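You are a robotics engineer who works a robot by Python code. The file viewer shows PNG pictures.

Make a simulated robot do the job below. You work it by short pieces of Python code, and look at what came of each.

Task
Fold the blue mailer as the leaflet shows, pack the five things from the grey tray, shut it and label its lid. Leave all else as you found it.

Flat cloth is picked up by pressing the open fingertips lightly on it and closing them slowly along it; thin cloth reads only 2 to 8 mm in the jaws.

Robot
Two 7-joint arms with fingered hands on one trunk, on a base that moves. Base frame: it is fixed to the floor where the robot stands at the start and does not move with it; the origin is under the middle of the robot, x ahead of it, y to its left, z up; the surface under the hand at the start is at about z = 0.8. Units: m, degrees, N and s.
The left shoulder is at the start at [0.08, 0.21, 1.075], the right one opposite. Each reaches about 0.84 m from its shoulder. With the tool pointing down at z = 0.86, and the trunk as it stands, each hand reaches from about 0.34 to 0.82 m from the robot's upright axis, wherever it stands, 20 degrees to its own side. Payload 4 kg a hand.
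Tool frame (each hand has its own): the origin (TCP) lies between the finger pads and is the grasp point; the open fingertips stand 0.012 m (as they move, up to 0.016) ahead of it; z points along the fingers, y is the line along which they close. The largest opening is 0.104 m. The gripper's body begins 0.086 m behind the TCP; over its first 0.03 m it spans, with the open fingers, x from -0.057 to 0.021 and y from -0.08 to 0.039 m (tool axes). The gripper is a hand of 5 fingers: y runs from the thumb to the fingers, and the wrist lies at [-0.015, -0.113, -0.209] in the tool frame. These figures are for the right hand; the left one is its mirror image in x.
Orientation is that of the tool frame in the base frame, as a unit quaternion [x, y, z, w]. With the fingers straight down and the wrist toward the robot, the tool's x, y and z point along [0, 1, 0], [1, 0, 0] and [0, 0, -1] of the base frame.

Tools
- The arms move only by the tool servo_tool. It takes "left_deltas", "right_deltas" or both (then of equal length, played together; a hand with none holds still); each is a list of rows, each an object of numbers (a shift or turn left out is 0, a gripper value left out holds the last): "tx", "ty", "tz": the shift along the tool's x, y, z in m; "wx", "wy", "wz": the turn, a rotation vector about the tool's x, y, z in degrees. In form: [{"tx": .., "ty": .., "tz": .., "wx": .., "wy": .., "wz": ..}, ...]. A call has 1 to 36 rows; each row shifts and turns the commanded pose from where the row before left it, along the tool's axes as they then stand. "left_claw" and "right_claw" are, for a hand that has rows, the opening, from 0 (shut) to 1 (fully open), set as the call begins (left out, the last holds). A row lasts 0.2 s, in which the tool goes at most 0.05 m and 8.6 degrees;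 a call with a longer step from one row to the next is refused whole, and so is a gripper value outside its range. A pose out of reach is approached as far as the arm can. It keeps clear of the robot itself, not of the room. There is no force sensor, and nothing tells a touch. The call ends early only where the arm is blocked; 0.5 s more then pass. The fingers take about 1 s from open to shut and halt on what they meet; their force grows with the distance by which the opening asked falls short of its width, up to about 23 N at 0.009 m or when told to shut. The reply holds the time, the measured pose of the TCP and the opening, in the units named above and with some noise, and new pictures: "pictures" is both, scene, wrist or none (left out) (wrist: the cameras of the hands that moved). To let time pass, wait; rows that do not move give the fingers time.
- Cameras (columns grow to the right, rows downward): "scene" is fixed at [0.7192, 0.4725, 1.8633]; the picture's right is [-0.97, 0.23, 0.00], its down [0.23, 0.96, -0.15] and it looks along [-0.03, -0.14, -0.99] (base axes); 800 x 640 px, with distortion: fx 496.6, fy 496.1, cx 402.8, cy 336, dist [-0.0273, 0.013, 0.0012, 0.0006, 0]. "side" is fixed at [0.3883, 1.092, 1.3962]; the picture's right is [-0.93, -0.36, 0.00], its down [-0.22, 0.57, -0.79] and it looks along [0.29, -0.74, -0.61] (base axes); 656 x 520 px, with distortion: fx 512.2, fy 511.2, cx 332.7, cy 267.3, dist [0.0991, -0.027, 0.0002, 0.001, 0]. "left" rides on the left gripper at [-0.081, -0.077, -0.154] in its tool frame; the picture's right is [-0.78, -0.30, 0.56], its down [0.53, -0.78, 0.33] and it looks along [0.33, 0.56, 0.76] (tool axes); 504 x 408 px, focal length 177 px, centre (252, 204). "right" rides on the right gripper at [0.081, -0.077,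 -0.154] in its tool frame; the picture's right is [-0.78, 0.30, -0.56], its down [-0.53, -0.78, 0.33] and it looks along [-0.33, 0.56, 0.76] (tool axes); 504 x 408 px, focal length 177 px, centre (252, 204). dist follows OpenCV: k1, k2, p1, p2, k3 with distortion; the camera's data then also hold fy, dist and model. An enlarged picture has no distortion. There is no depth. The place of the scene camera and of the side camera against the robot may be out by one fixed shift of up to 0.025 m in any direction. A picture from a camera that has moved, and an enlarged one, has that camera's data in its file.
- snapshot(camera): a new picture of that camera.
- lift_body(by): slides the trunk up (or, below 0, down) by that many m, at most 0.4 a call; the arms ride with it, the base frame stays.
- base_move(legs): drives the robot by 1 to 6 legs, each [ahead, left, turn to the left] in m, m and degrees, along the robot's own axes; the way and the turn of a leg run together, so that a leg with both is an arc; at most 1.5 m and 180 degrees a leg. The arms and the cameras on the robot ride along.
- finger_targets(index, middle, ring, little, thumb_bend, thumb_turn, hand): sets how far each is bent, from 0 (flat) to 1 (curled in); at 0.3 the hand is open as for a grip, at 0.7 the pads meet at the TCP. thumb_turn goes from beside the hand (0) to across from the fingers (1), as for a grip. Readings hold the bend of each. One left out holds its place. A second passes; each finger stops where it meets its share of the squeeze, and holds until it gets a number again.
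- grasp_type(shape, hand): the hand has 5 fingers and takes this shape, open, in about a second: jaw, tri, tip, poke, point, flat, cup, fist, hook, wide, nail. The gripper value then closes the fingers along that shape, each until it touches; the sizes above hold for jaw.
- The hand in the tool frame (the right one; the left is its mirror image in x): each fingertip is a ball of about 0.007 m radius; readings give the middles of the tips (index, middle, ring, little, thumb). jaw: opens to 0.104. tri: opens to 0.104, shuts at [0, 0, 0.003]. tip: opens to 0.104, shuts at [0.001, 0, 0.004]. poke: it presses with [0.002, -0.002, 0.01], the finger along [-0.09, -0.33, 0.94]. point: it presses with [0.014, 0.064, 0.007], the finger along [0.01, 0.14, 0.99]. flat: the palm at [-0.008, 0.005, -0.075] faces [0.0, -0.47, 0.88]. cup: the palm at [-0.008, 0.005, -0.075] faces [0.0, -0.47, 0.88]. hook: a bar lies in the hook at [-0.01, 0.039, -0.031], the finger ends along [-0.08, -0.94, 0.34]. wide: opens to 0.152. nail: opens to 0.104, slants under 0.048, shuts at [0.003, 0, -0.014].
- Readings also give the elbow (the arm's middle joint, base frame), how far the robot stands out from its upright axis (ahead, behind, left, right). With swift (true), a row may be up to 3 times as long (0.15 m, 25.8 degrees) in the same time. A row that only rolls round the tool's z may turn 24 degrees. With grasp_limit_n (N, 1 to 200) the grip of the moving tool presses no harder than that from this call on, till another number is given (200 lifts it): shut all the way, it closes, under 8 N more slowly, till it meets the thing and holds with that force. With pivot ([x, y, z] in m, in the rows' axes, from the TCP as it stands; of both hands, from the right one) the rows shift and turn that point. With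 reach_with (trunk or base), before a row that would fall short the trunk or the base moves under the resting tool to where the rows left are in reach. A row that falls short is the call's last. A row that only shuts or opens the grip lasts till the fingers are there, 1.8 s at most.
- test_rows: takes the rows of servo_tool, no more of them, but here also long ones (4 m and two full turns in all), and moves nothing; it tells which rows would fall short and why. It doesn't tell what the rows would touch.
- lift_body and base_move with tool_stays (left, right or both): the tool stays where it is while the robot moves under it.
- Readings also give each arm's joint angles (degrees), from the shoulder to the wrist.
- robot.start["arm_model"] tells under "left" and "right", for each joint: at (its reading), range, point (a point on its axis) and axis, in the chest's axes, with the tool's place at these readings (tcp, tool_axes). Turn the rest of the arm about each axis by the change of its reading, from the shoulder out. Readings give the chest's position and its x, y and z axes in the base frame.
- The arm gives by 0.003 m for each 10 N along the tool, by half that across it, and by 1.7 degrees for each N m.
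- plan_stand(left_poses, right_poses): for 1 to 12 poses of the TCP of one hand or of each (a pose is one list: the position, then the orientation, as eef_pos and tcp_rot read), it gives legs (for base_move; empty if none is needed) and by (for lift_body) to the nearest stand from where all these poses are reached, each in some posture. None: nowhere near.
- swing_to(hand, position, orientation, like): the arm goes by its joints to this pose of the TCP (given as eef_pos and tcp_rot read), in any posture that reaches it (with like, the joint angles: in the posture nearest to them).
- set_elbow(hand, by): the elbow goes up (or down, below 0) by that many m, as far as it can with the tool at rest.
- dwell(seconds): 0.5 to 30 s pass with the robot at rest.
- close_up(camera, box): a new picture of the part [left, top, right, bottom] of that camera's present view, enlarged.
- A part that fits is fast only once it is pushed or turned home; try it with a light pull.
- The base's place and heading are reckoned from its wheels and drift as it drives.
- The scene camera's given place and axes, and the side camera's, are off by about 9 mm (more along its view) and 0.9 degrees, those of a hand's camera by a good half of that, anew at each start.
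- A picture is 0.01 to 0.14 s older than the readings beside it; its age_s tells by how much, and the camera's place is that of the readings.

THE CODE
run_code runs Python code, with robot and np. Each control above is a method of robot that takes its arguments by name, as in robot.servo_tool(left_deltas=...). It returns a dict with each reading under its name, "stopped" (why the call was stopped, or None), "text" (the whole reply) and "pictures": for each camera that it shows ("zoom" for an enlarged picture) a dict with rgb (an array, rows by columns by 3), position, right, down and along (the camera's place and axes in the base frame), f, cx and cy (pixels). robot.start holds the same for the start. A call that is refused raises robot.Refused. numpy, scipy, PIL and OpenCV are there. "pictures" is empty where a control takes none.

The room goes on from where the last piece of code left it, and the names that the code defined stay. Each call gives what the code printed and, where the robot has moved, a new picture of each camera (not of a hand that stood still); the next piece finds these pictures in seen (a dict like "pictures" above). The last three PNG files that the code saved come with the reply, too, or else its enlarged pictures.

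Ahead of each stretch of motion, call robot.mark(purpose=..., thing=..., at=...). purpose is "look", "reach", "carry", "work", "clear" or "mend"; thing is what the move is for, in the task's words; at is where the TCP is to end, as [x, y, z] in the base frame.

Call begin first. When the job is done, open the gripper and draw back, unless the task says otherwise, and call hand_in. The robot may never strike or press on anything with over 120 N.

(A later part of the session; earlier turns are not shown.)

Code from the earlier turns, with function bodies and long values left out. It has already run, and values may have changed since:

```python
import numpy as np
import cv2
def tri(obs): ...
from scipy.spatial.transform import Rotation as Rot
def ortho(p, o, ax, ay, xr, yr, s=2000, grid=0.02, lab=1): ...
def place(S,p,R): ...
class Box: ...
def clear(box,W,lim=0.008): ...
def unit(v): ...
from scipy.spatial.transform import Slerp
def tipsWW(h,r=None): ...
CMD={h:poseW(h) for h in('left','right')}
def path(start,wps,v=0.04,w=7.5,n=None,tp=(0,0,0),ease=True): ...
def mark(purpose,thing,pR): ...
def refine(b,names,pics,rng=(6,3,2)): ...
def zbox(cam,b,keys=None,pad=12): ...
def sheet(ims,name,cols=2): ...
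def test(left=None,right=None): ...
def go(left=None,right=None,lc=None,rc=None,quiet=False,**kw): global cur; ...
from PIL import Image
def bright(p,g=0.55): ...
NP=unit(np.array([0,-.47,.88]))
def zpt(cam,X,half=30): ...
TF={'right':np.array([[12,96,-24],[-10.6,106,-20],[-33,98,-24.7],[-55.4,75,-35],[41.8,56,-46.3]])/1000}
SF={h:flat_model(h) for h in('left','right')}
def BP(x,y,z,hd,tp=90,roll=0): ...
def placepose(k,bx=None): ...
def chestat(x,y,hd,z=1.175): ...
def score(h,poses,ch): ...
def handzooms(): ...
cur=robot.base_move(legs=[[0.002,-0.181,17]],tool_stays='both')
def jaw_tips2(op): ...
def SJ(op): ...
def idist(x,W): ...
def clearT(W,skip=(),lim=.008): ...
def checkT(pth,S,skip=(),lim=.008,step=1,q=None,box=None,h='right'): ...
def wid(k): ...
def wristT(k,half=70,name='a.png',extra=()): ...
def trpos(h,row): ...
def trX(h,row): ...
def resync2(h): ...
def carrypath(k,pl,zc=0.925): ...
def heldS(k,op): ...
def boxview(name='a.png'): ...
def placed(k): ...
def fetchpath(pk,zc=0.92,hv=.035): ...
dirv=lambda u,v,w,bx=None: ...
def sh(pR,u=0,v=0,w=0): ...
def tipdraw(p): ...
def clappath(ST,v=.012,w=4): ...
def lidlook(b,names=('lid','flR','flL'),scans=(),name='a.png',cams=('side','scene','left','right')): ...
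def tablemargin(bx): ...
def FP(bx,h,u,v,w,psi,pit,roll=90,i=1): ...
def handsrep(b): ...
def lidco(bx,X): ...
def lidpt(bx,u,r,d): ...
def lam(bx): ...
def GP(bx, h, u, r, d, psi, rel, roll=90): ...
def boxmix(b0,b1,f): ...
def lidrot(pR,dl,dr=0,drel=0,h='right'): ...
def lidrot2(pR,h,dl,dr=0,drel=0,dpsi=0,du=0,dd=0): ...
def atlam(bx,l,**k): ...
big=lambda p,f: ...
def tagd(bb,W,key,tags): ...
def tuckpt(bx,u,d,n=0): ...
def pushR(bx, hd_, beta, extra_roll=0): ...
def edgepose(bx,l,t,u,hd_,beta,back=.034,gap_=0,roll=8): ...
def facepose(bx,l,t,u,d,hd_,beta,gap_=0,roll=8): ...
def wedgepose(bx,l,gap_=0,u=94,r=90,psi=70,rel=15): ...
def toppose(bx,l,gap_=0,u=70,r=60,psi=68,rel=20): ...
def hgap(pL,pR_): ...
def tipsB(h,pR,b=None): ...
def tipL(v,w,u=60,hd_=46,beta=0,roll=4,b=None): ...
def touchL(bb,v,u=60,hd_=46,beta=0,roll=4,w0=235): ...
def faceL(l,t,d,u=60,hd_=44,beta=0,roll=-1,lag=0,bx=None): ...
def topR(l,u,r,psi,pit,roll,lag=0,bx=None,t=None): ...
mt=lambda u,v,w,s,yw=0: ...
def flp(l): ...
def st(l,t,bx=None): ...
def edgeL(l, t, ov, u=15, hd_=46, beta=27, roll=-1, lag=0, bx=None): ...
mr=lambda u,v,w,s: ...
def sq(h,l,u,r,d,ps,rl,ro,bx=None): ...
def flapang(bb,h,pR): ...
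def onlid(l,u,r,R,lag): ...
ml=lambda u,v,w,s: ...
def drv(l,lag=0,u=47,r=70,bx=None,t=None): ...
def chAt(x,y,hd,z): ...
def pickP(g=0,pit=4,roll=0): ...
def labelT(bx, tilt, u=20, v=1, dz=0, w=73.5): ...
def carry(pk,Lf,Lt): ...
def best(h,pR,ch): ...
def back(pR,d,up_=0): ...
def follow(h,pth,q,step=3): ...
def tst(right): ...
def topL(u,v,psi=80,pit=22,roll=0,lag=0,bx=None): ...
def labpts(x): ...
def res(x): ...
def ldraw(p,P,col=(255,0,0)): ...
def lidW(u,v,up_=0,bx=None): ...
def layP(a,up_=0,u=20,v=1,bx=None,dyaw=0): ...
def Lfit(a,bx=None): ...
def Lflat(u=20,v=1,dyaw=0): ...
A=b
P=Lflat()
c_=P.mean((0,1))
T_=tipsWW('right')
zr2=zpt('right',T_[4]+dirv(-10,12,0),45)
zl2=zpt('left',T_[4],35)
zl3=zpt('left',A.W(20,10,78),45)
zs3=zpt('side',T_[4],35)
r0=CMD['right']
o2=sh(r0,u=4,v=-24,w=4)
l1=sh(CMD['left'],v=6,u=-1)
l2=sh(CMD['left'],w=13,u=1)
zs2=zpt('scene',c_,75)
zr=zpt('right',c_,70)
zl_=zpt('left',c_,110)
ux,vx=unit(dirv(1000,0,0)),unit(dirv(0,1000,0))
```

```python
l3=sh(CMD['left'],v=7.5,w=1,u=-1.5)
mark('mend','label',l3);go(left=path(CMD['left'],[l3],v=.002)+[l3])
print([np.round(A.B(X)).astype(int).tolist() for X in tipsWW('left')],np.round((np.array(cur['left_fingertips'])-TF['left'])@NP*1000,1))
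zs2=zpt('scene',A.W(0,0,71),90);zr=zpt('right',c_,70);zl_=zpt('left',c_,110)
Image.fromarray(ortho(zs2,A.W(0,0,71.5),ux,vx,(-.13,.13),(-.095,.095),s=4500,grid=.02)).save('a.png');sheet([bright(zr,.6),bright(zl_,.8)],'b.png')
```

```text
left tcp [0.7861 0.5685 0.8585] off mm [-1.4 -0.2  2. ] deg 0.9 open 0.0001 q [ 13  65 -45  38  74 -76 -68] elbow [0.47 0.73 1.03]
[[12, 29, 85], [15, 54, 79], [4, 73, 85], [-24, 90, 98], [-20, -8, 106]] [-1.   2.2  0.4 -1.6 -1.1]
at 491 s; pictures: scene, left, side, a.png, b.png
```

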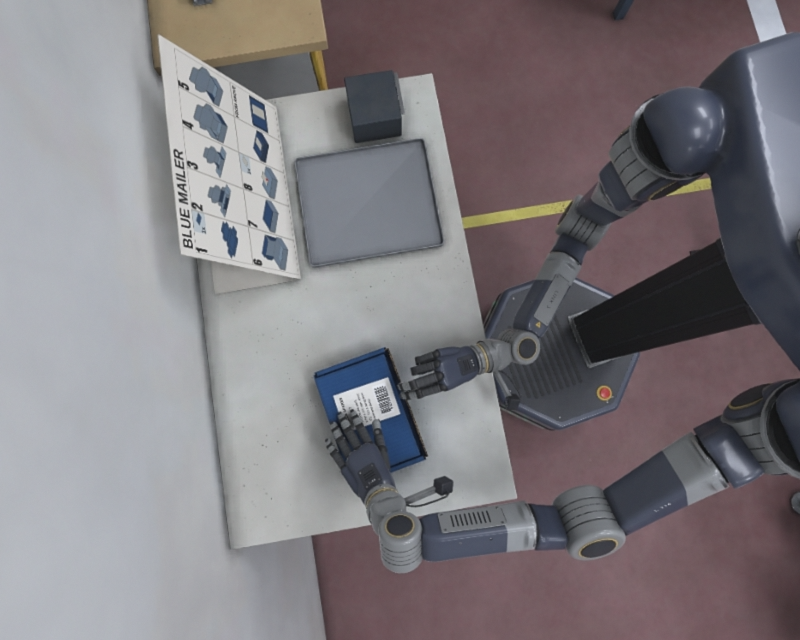

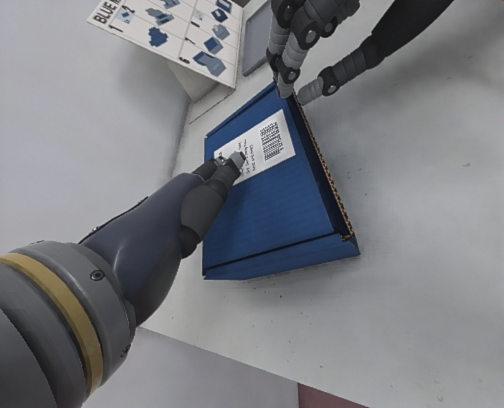

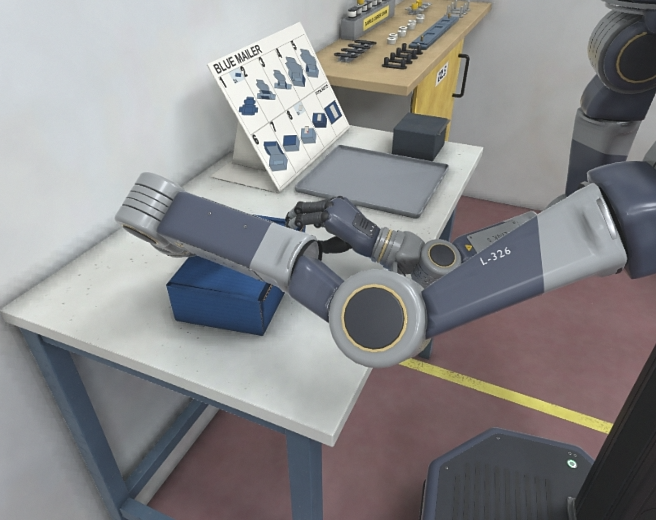

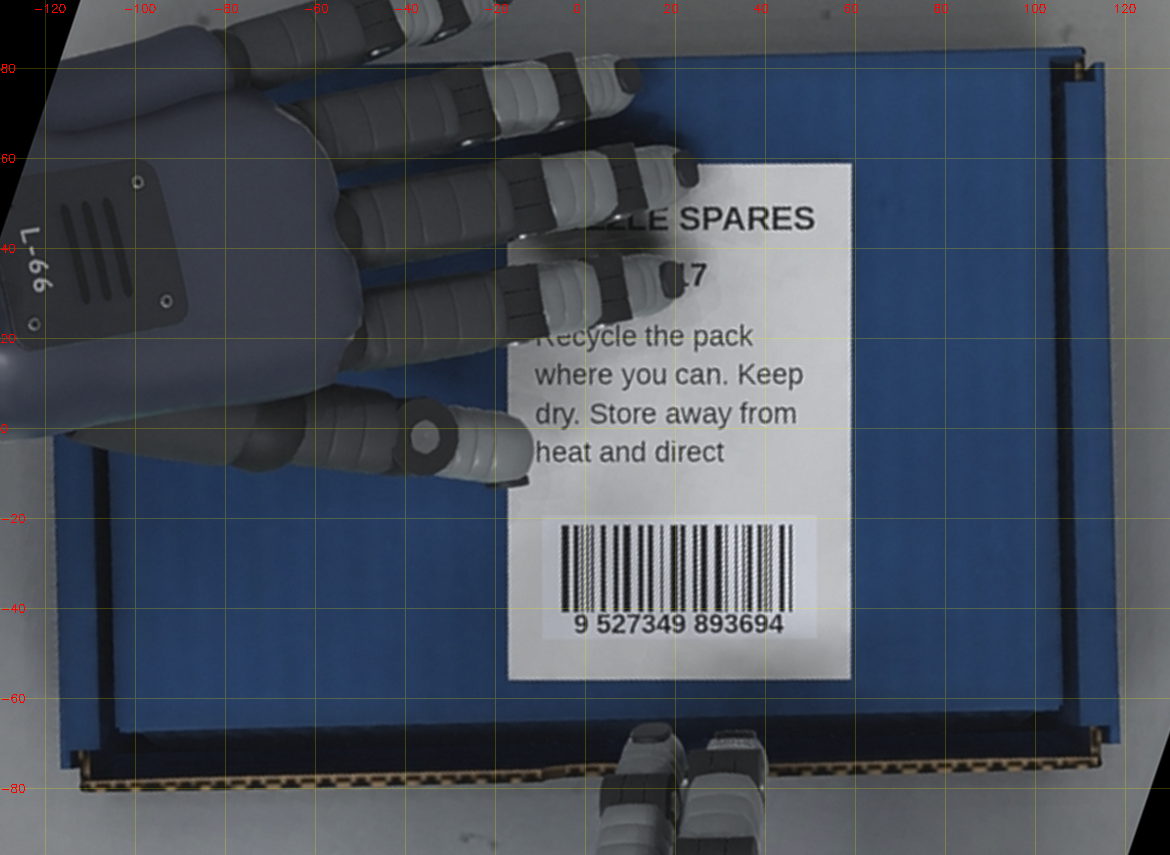

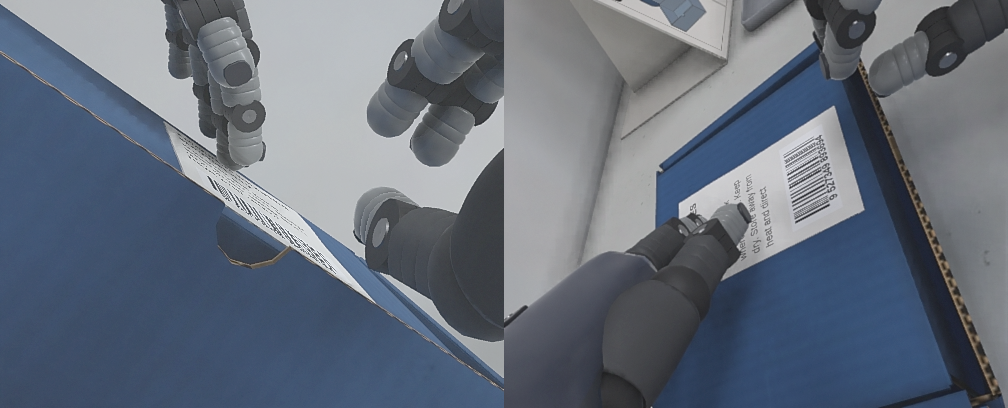

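```python
b=refine(Box(A.x+.0015,A.y,A.hd+1.1,**{**A.a,'B':87,'lid':95.3}),['x','y','hd'],[zbox('scene',A,None,pad=40),zbox('side',A,None,pad=40)],rng=(4,3,2));A=b
for pit,ro in((18,-2),(18,0),(18,2)):
    p=topL(26,20,76,pit,ro);print(pit,ro,tipsB('left',p),clear(A,place(SF['left'],*p),.012))
Z=[(24,24),(24,-20)]
PP=[(topL(u,v,76,18,0,lag=-7),topL(u,v,76,18,0,lag=0),sh(topL(u,v,76,18,0,lag=22),u=-3,v=1.5)) for u,v in Z]
for a,c,d in PP: print(tipsB('left',c),clear(A,place(SF['left'],*sh(c,w=-6)),.008))
r0=CMD['right'];restR=BP(.62,.20,1.04,8,50)
pr=path(r0,[(r0[0]+[-.02,-.06,.05],Slerp([0,1],Rot.from_matrix([r0[1],restR[1]]))(.3).as_matrix()),restR],v=.03)
checkT(pr,SJ(.2),lim=.02,step=2);print(len(pr));test(right=pr)
```

```text
x 0.7785 y 0.4842 hd 6.62 F=86.9 B=87.0 lid=95.3 tuck=85.0 eFR=90.0 eBR=90.0 flR=88.0 oR=90.0 sR=90.0 iR=90.0 eFL=90.0 eBL=90.0 flL=88.0 oL=90.0 sL=90.0 iL=90.0 | n [500, 209] unsure: []
18 -2 [[21, -4, 80], [26, 20, 79], [12, 40, 83], [-17, 56, 90], [-14, -44, 94]] middle-lid:0.0 itip-lid:2.4 ring-lid:3.2 little-lid:9.4 index-lid:12.0
18 0 [[21, -4, 81], [26, 20, 79], [12, 40, 82], [-17, 55, 88], [-14, -44, 96]] middle-lid:0.0 ring-lid:2.4 itip-lid:3.2 little-lid:8.0
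18 2 [[21, -4, 82], [26, 20, 79], [12, 40, 81], [-17, 55, 87], [-13, -44, 98]] middle-lid:0.0 ring-lid:1.7 itip-lid:3.9 little-lid:6.5
[[19, 0, 81], [24, 24, 79], [10, 44, 82], [-19, 59, 88], [-16, -40, 96]] middle-lid:-6.0 ring-lid:-3.5 itip-lid:-2.8 little-lid:2.0 index-lid:6.7
[[19, -44, 79], [24, -20, 77], [10, 0, 80], [-19, 15, 87], [-16, -84, 94]] middle-lid:-6.0 ring-lid:-3.5 itip-lid:-2.8 little-lid:2.0 index-lid:6.7
0 [  -2   -1  -36   92 -110  -40   98]   |  
2 [  3  -8 -33 109 -88 -29  73]   |  
4 [  4 -12 -25 122 -50 -26  37]   |  
6 [  0 -12  -9 133 -14 -36   7]   |  
8 [  4  -6   6 140  14 -54 -11]   |  
10 [ 12   3  15 141  30 -72 -19]   |  
11
every row is in reach
at 491 s; pictures: scene, side, 1362_zoom.png, 1364_zoom.png
```

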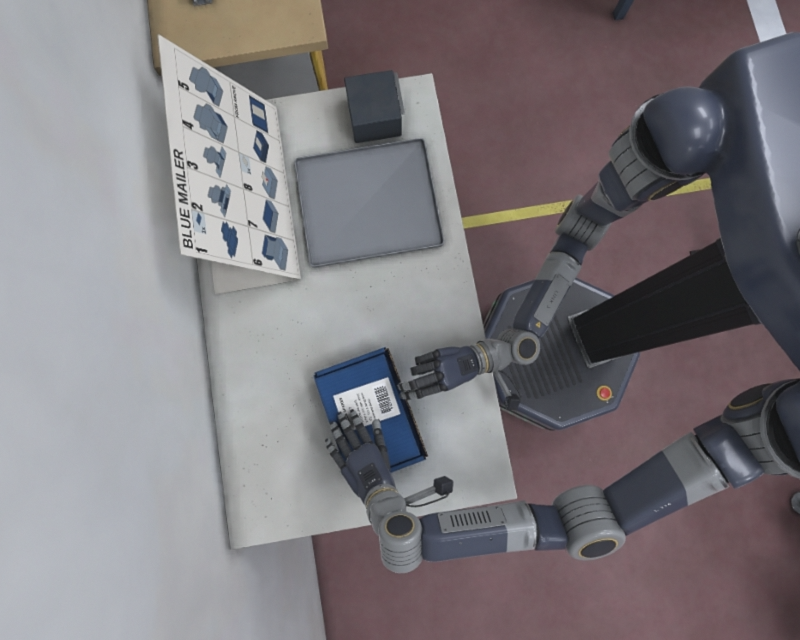

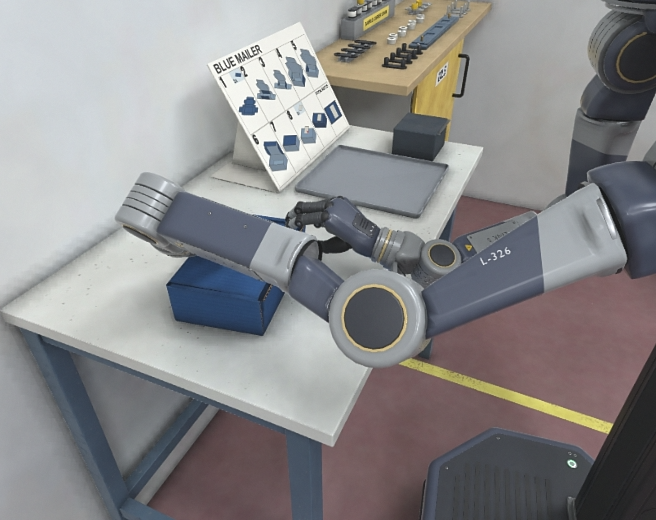

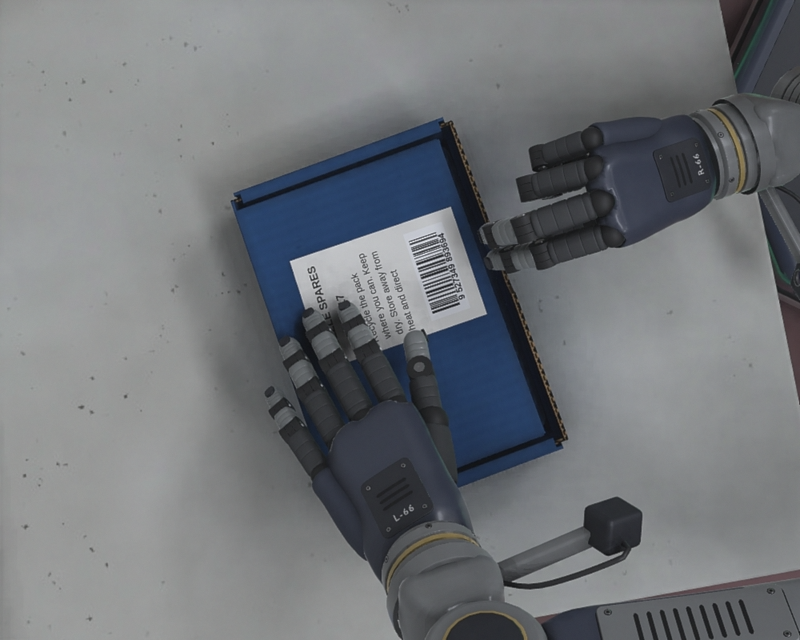

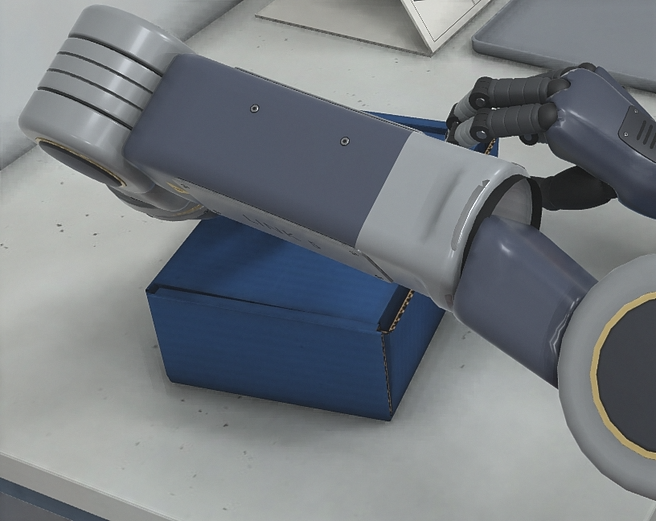

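```python
restR=BP(.67,.27,1.06,14,48)
pr=path(r0,[(r0[0]+[-.008,-.05,.06],Slerp([0,1],Rot.from_matrix([r0[1],restR[1]]))(.35).as_matrix()),restR],v=.03)
checkT(pr,SJ(.2),lim=.02,step=3)
Z=[(25,34),(25,0),(25,-31)]
PP=[(topL(u,v,76,19,-1,lag=-8),sh(topL(u,v,76,19,-1,lag=21),u=-3.5,v=1.5)) for u,v in Z]
def press(s0,a,d): return path(s0,[a],v=.012,tp=TF['left'][1])+path(a,[d],v=.009)+[d]*4
l0=CMD['left'];lu=sh(l0,w=9,u=-1)
s1=[lu]+press(lu,*PP[0]);print(len(pr),len(s1))
if test(left=s1,right=pr):
    mark('work','label',PP[0][1]);go(left=s1,right=pr)
    for k in (1,2):
        mark('work','label',PP[k][1]);go(left=path(CMD['left'],[PP[k-1][0],PP[k][0],PP[k][1]],v=[.012,.016,.009],tp=TF['left'][1])+[PP[k][1]]*4,**(dict(right=[restR],rc=1.) if k==1 else {}))
        print([np.round(A.B(X)).astype(int).tolist() for X in tipsWW('left')],np.round((np.array(cur['left_fingertips'])-TF['left'])@NP*1000,1))
    zs2=zpt('scene',A.W(0,0,71),90);zl_=zpt('left',c_,110)
    Image.fromarray(ortho(zs2,A.W(0,0,71.5),unit(dirv(1000,0,0)),unit(dirv(0,1000,0)),(-.13,.13),(-.095,.095),s=4500,grid=.02)).save('a.png')
```

```text
0 [  -2    0  -36   92 -109  -40   97]   |  
3 [  4  -5 -29 117 -51 -28  40]   |  
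6 [ 10   4 -16 131   1 -51  -2]   |  
8 [ 18  14 -10 134  18 -69  -8]   |  
9 13
every row is in reach
left tcp [0.7721 0.5559 0.8339] off mm [ 0.5 -2.8 12.3] deg 3.4 open 0.0001 q [ 17  55 -40  44  78 -72 -74] elbow [0.44 0.74 0.99]
right tcp [0.6706 0.2713 1.0591] off mm [ 0.6  1.3 -0.9] deg 0.5 open 0.0148 q [ 18  13  -9 133  19 -68  -9] elbow [0.31 0.2  0.88]
left tcp [0.7392 0.555  0.8317] off mm [ 1.3  0.2 11.5] deg 3.3 open 0.0001 q [ 23  49 -43  56  76 -73 -69] elbow [0.41 0.75 0.97]
right tcp [0.6706 0.2714 1.0592] off mm [ 0.6  1.4 -0.8] deg 0.5 open 0.0975 q [ 18  12  -9 133  19 -67  -9] elbow [0.31 0.2  0.88]
[[15, -21, 77], [22, 1, 78], [5, 21, 78], [-24, 38, 85], [-21, -60, 89]] [-2.2 -4.4 -0.7 -1.6 -1.1]
left tcp [0.7085 0.5498 0.8298] off mm [ 1.4 -1.4 10.8] deg 3.2 open 0.0001 q [ 28  44 -46  66  73 -74 -65] elbow [0.38 0.76 0.95]
[[17, -53, 75], [24, -30, 76], [8, -10, 76], [-23, 7, 83], [-19, -92, 87]] [-2.2 -4.4 -0.6 -1.6 -1.1]
at 501 s; pictures: scene, right, left, side, a.png
```

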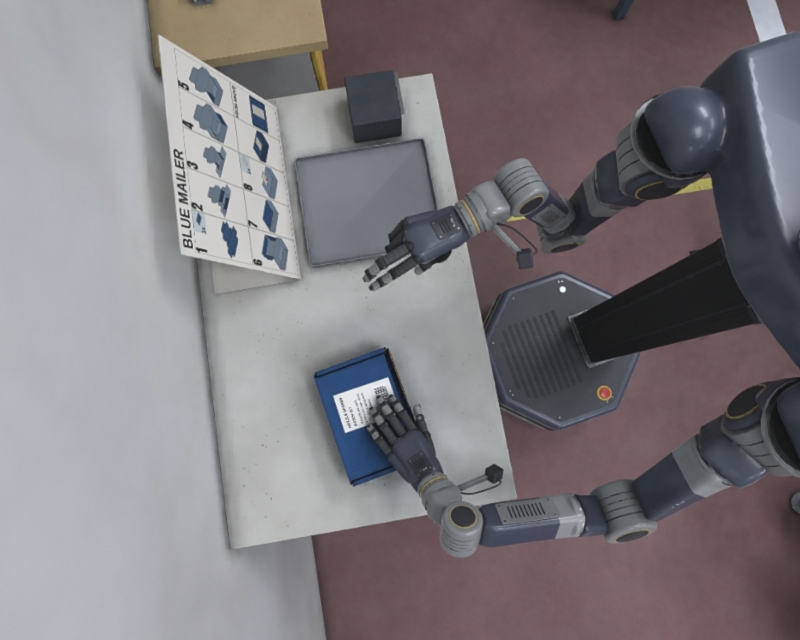

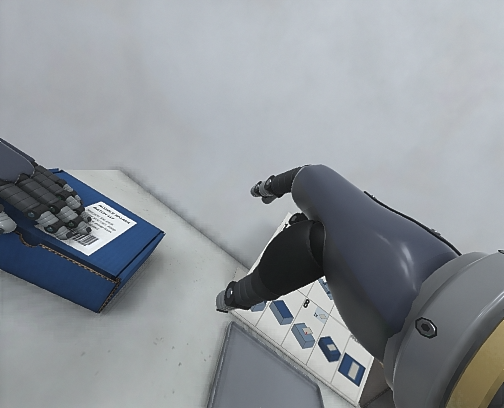

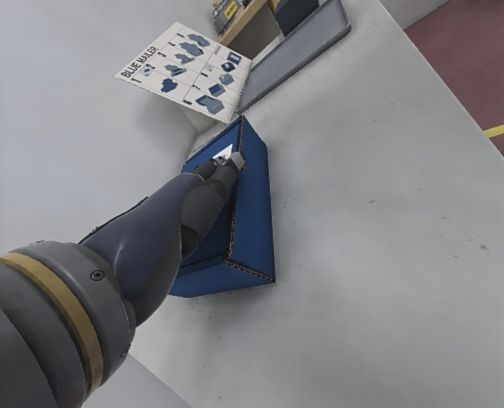

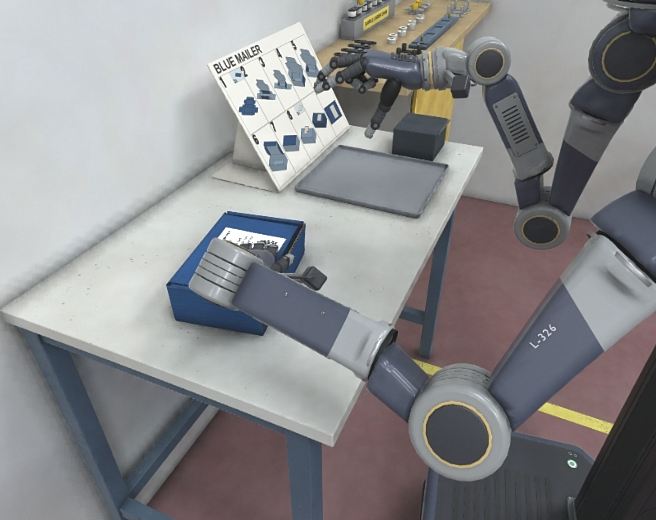

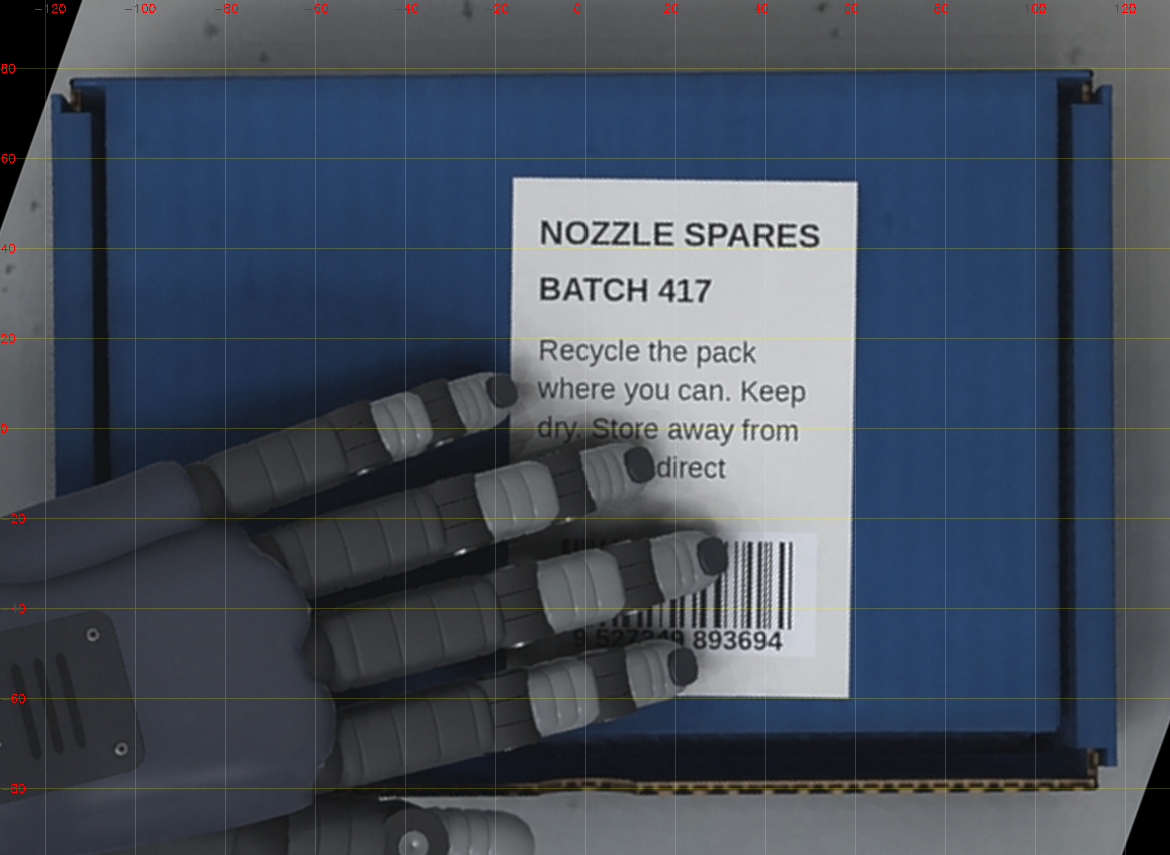

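```python
c0=topL(24,-31,76,19,-1,lag=8);c1=sh(c0,v=9,w=.3)
mark('work','label',c1);go(left=path(CMD['left'],[c0,c1],v=[.007,.003]))
print([np.round(A.B(X)).astype(int).tolist() for X in tipsWW('left')],np.round((np.array(cur['left_fingertips'])-TF['left'])@NP*1000,1))
zs2=zpt('scene',A.W(0,0,71),90);zr=zpt('right',c_,45);zd2=zpt('side',c_,45)
Image.fromarray(ortho(zs2,A.W(0,0,71.5),unit(dirv(1000,0,0)),unit(dirv(0,1000,0)),(-.13,.13),(-.095,.095),s=4500,grid=.02)).save('a.png');sheet([bright(zr,.7),bright(zd2,.9)],'b.png')
```

```text
left tcp [0.7137 0.5495 0.8364] off mm [-1.1 -0.1  4.1] deg 2.0 open 0.0957 q [ 26  46 -46  65  73 -75 -64] elbow [0.39 0.76 0.96]
[[18, -49, 78], [23, -28, 75], [8, -7, 78], [-20, 12, 88], [-17, -86, 93]] [ 0.4  1.8  2.7 -1.6 -1.1]
at 503 s; pictures: scene, left, side, a.png, b.png
```

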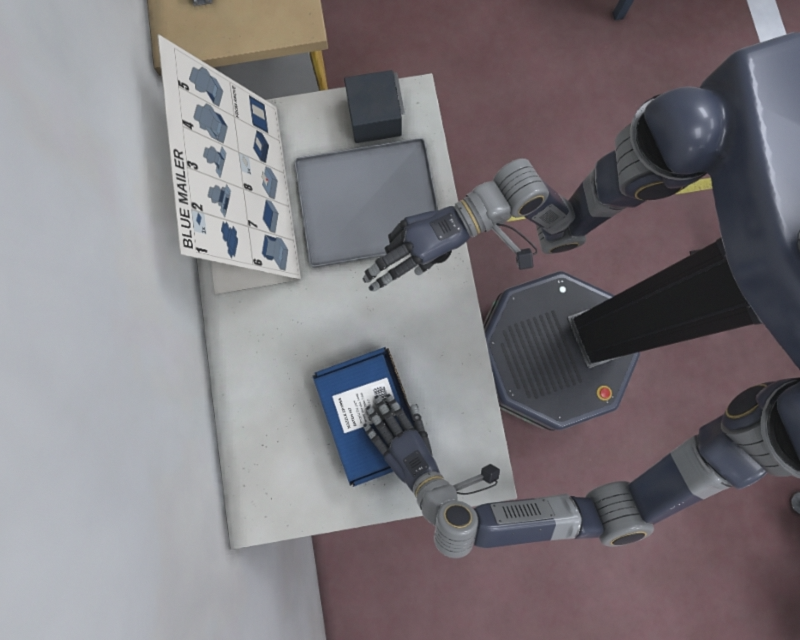

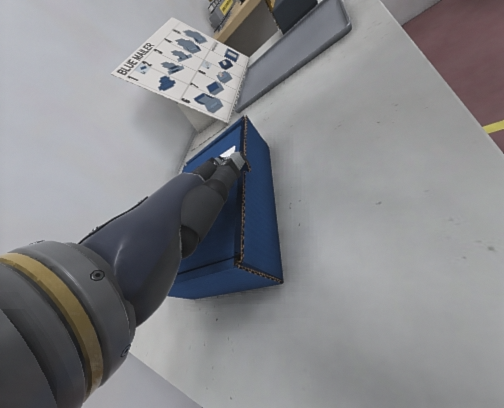

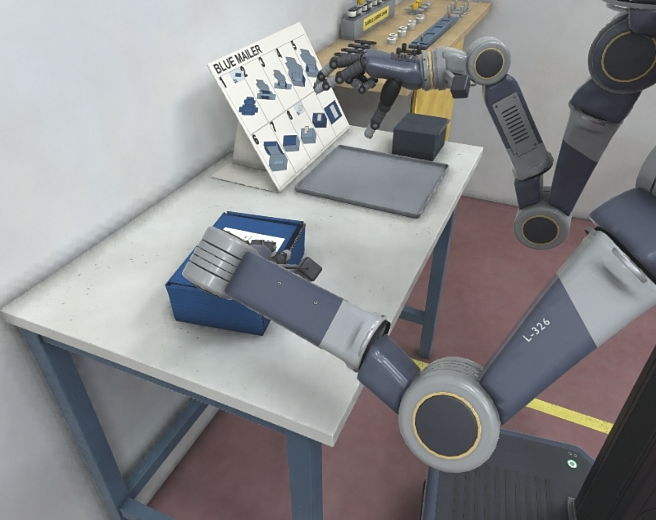

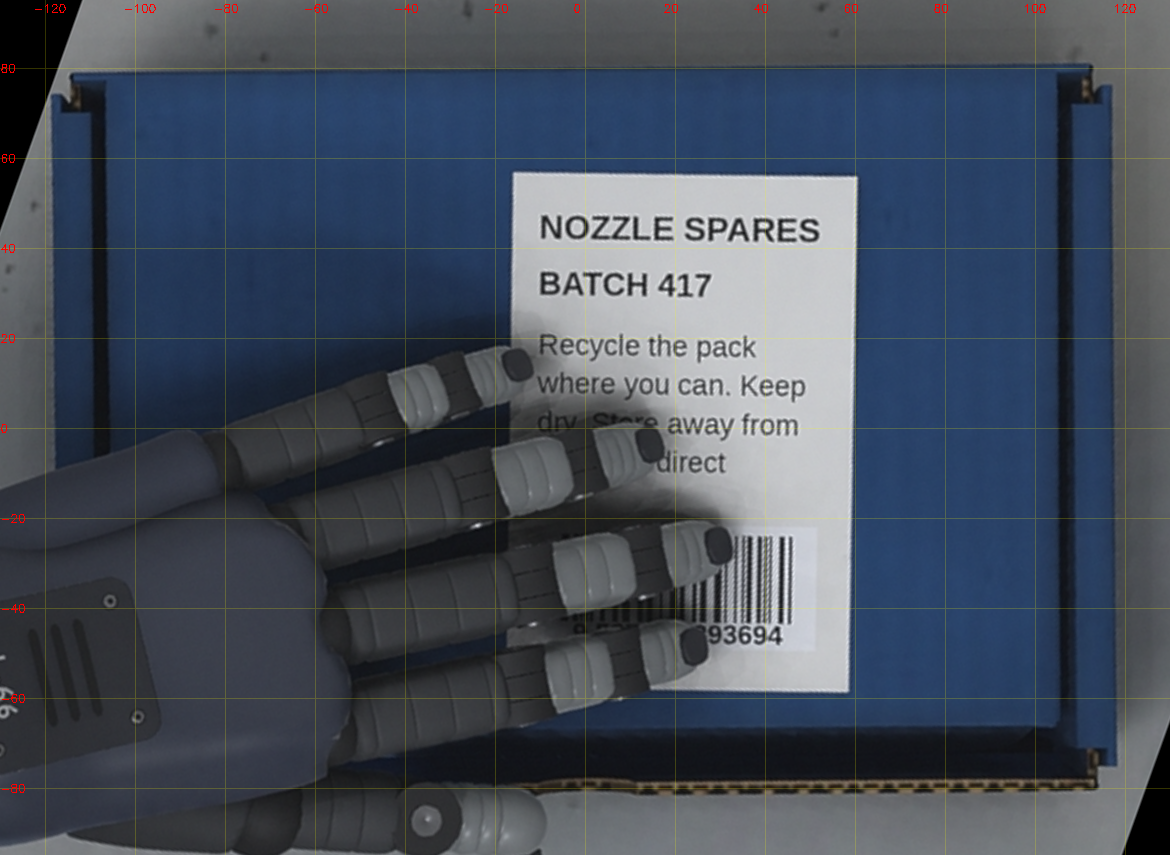

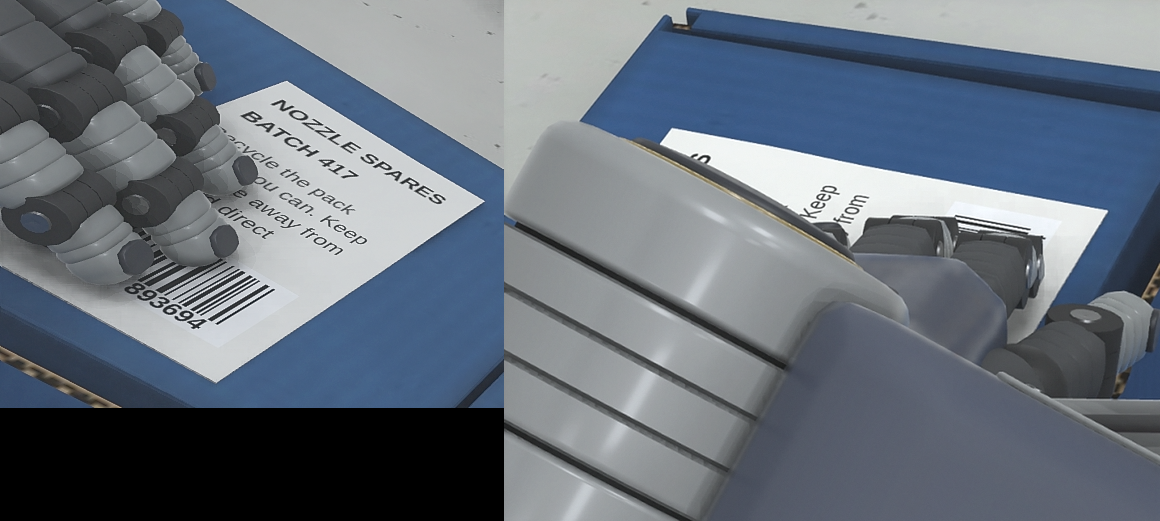

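```python
l0=CMD['left']
print(l0[0] if isinstance(l0,(tuple,list)) else l0)
pl=path(l0,[sh(l0,w=25),sh(l0,u=-120,v=-70,w=170)],v=[.01,.035])
print(len(pl), pl[-1][0])
print(test(left=pl))
```

```text
[0.7148 0.5496 0.8323]
10 [0.6314 0.6607 1.0023]
every row is in reach
True
at 506 s; pictures: scene, side
```

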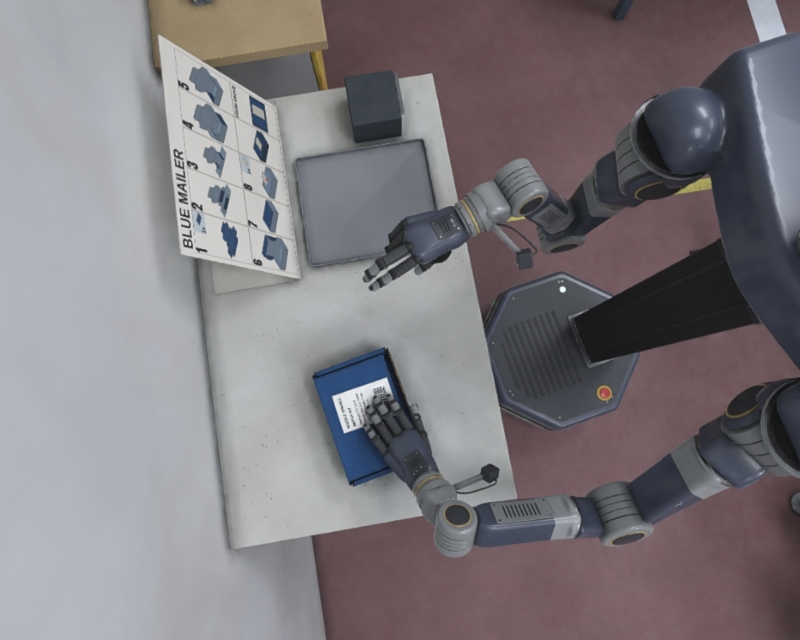

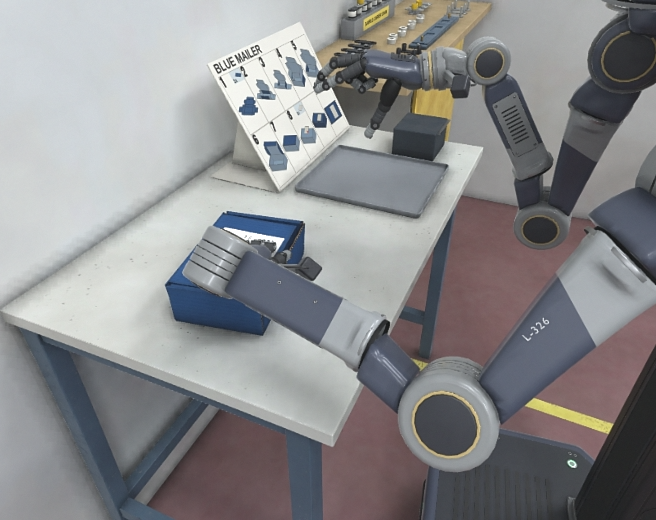

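```python
mark('clear','blue mailer',pl[-1])
go(left=pl)
z1=robot.close_up(camera='scene',box=[290,335,450,495])
z2=robot.close_up(camera='side',box=[150,190,330,350])
z3=robot.close_up(camera='scene',box=[150,30,330,290])
```

```text
left tcp [0.6297 0.6583 1.0024] off mm [-1.7 -2.4  0.1] deg 0.3 open 0.0957 q [  44   56  -39   87   84 -101  -48] elbow [0.37 0.83 0.99]
at 508 s; pictures: scene, left, side, 1387_zoom.png, 1388_zoom.png, 1389_zoom.png
```

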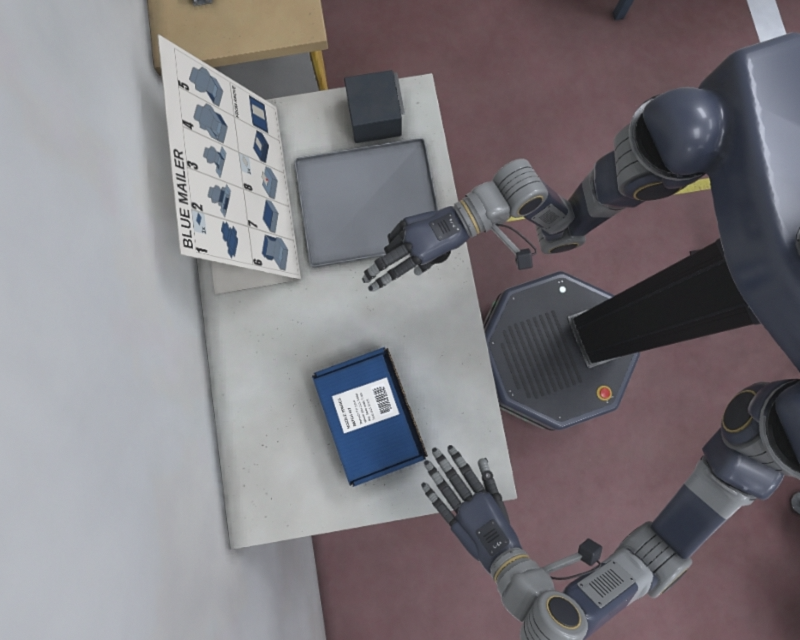

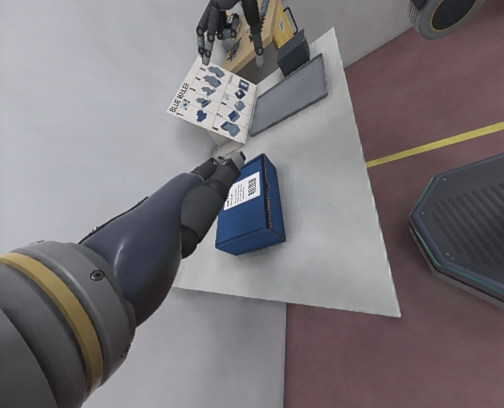

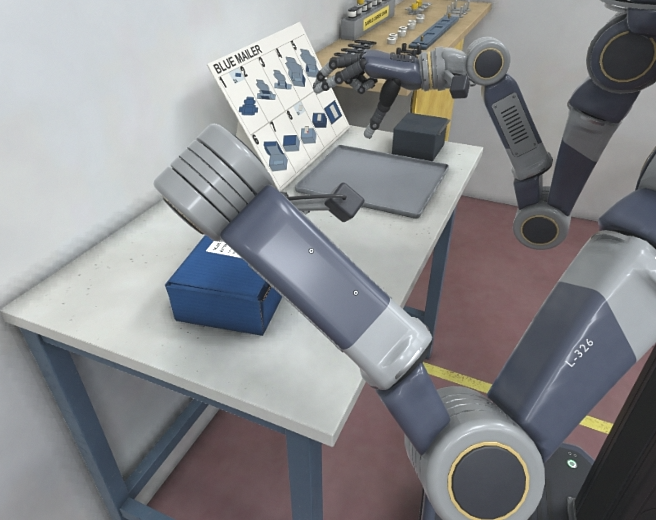

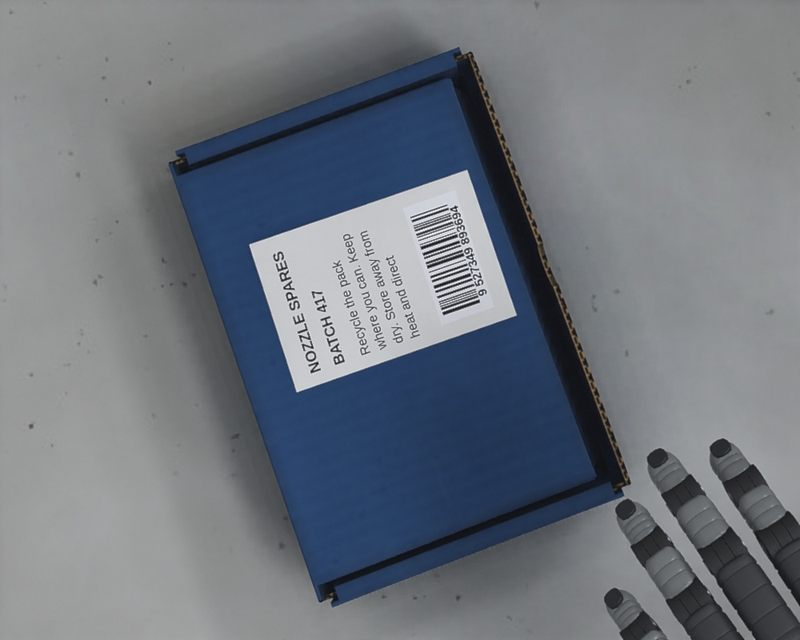

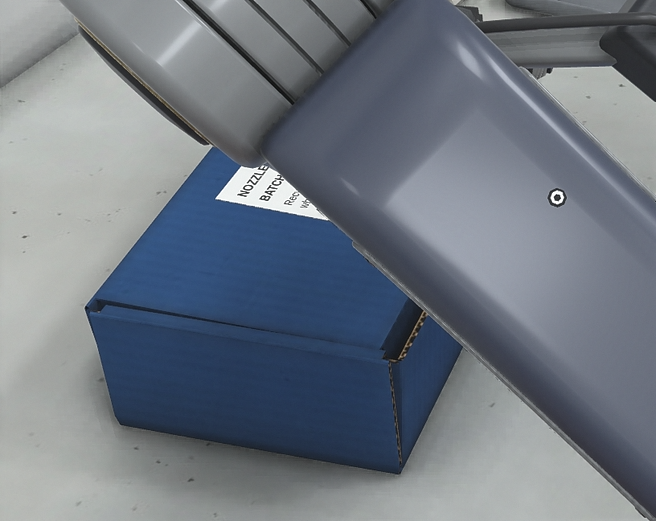

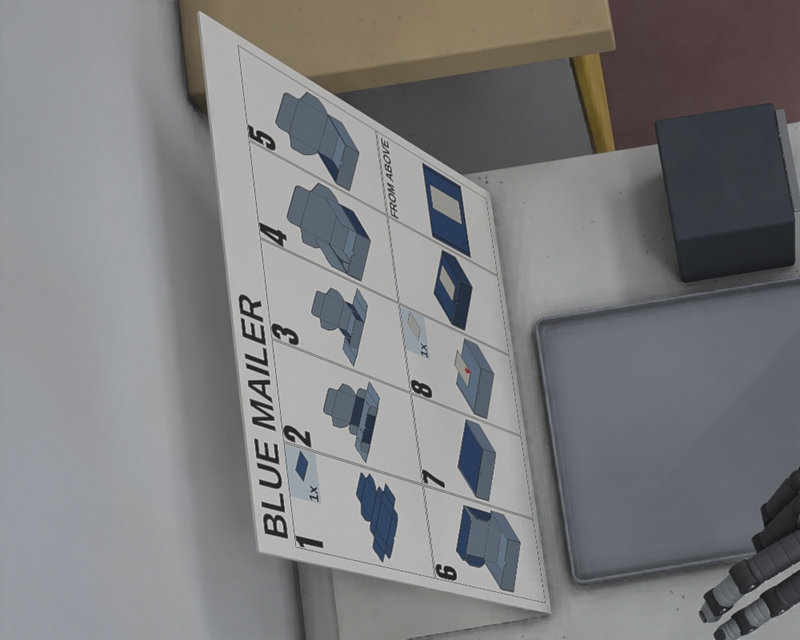

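```python
r=robot.dwell(seconds=4)
z1=robot.close_up(camera='left',box=[200,140,310,265])
z2=robot.close_up(camera='scene',box=[290,335,450,495])
z3=robot.close_up(camera='side',box=[150,190,330,350])
print(r['text'][:900])
```

```text
t: 514.3
left_eef_pos: [0.6356, 0.6644, 1.0035]
left_tcp_rot: [0.981, 0.179, 0.022, 0.077]
left_opening: 0.0957
left_shape: flat
left_bend: [0.0, 0.0, 0.0, 0.01, 0.32, 0.0]
left_fingertips: [[-0.012, 0.0958, -0.0237], [0.011, 0.1061, -0.0185], [0.0331, 0.0977, -0.0239], [0.0562, 0.0748, -0.0369], [-0.0399, 0.0568, -0.0471]]
left_joint angles: [44.0, 56.5, -38.7, 86.9, 83.7, -101.5, -48.4]
left_elbow: [0.3688, 0.8253, 0.9913]
right_eef_pos: [0.6804, 0.2763, 1.0577]
right_tcp_rot: [0.572, 0.738, 0.282, 0.218]
right_opening: 0.0975
right_shape: tri
right_bend: [0.31, 0.3, 0.95, 0.96, 0.34, 0.97]
right_fingertips: [[0.0089, 0.0566, 0.0027], [-0.0083, 0.0594, 0.0039], [-0.0253, -0.0072, -0.0564], [-0.0357, -0.0081, -0.0622], [0.0, -0.0587, 0.0018]]
right_joint angles: [17.7, 13.2, -8.8, 133.6, 19.0, -68.6, -8.5]
right_elbow: [0.3161, 0.2012, 0.8785]
trunk travel left (down, up): [-0.549, 0.29
at 515 s; pictures: scene, side, 1392_zoom.png, 1393_zoom.png, 1394_zoom.png
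```

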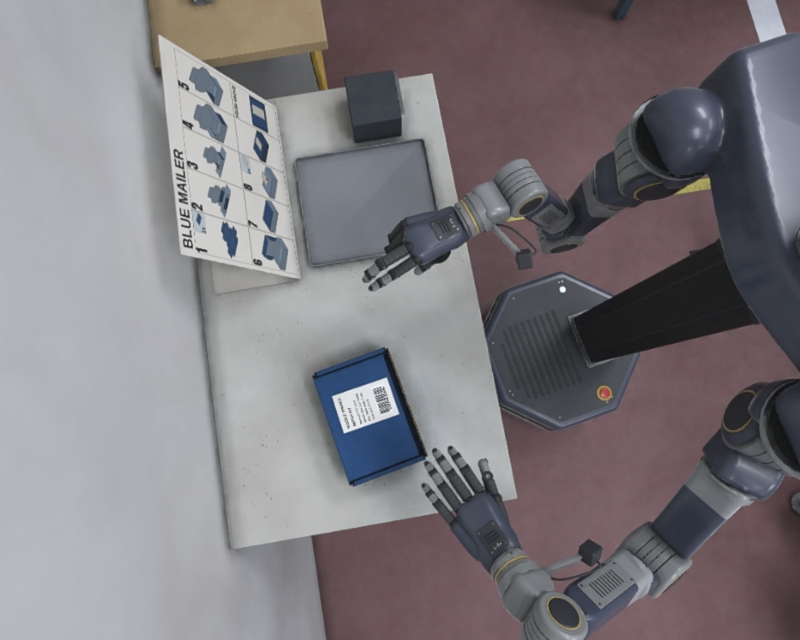

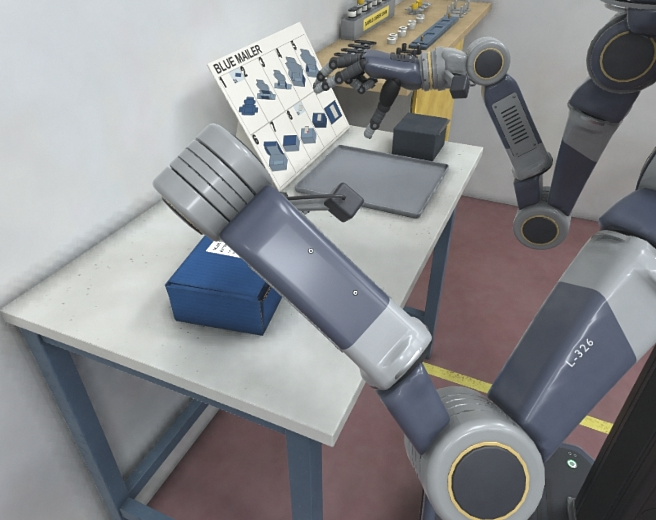

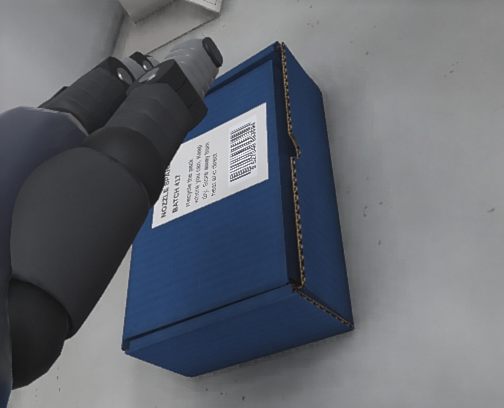

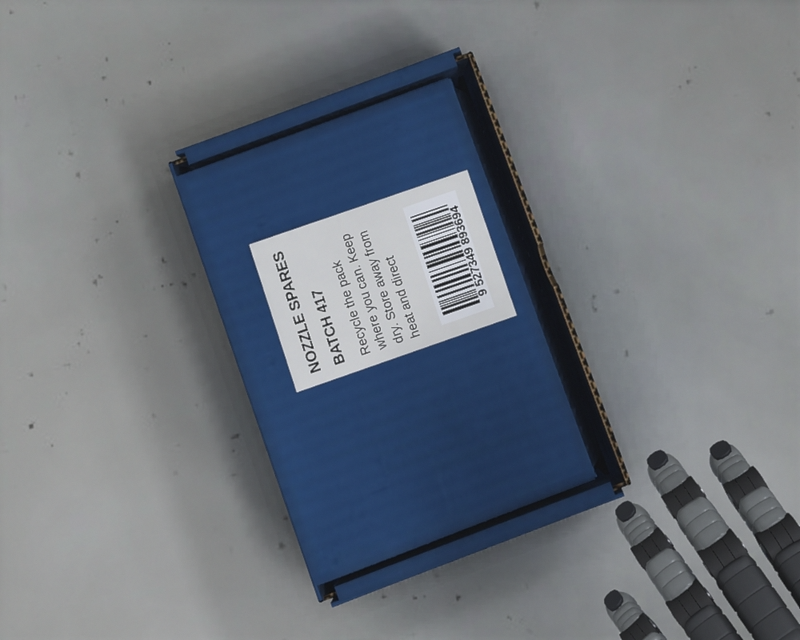

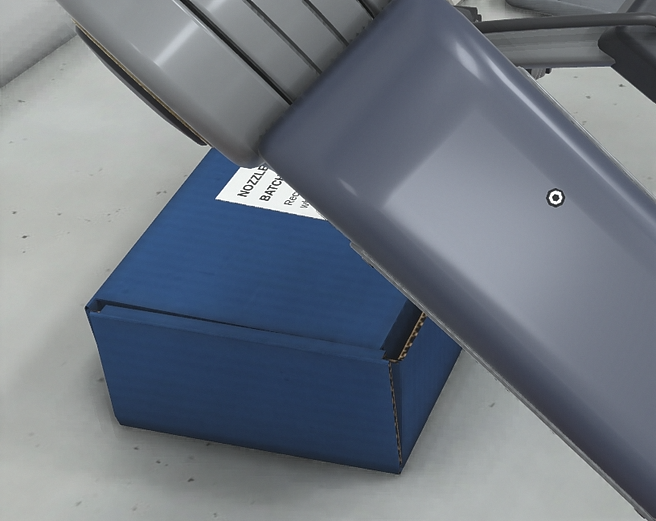

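Request:
hand_in()

```text
Handed in.
```

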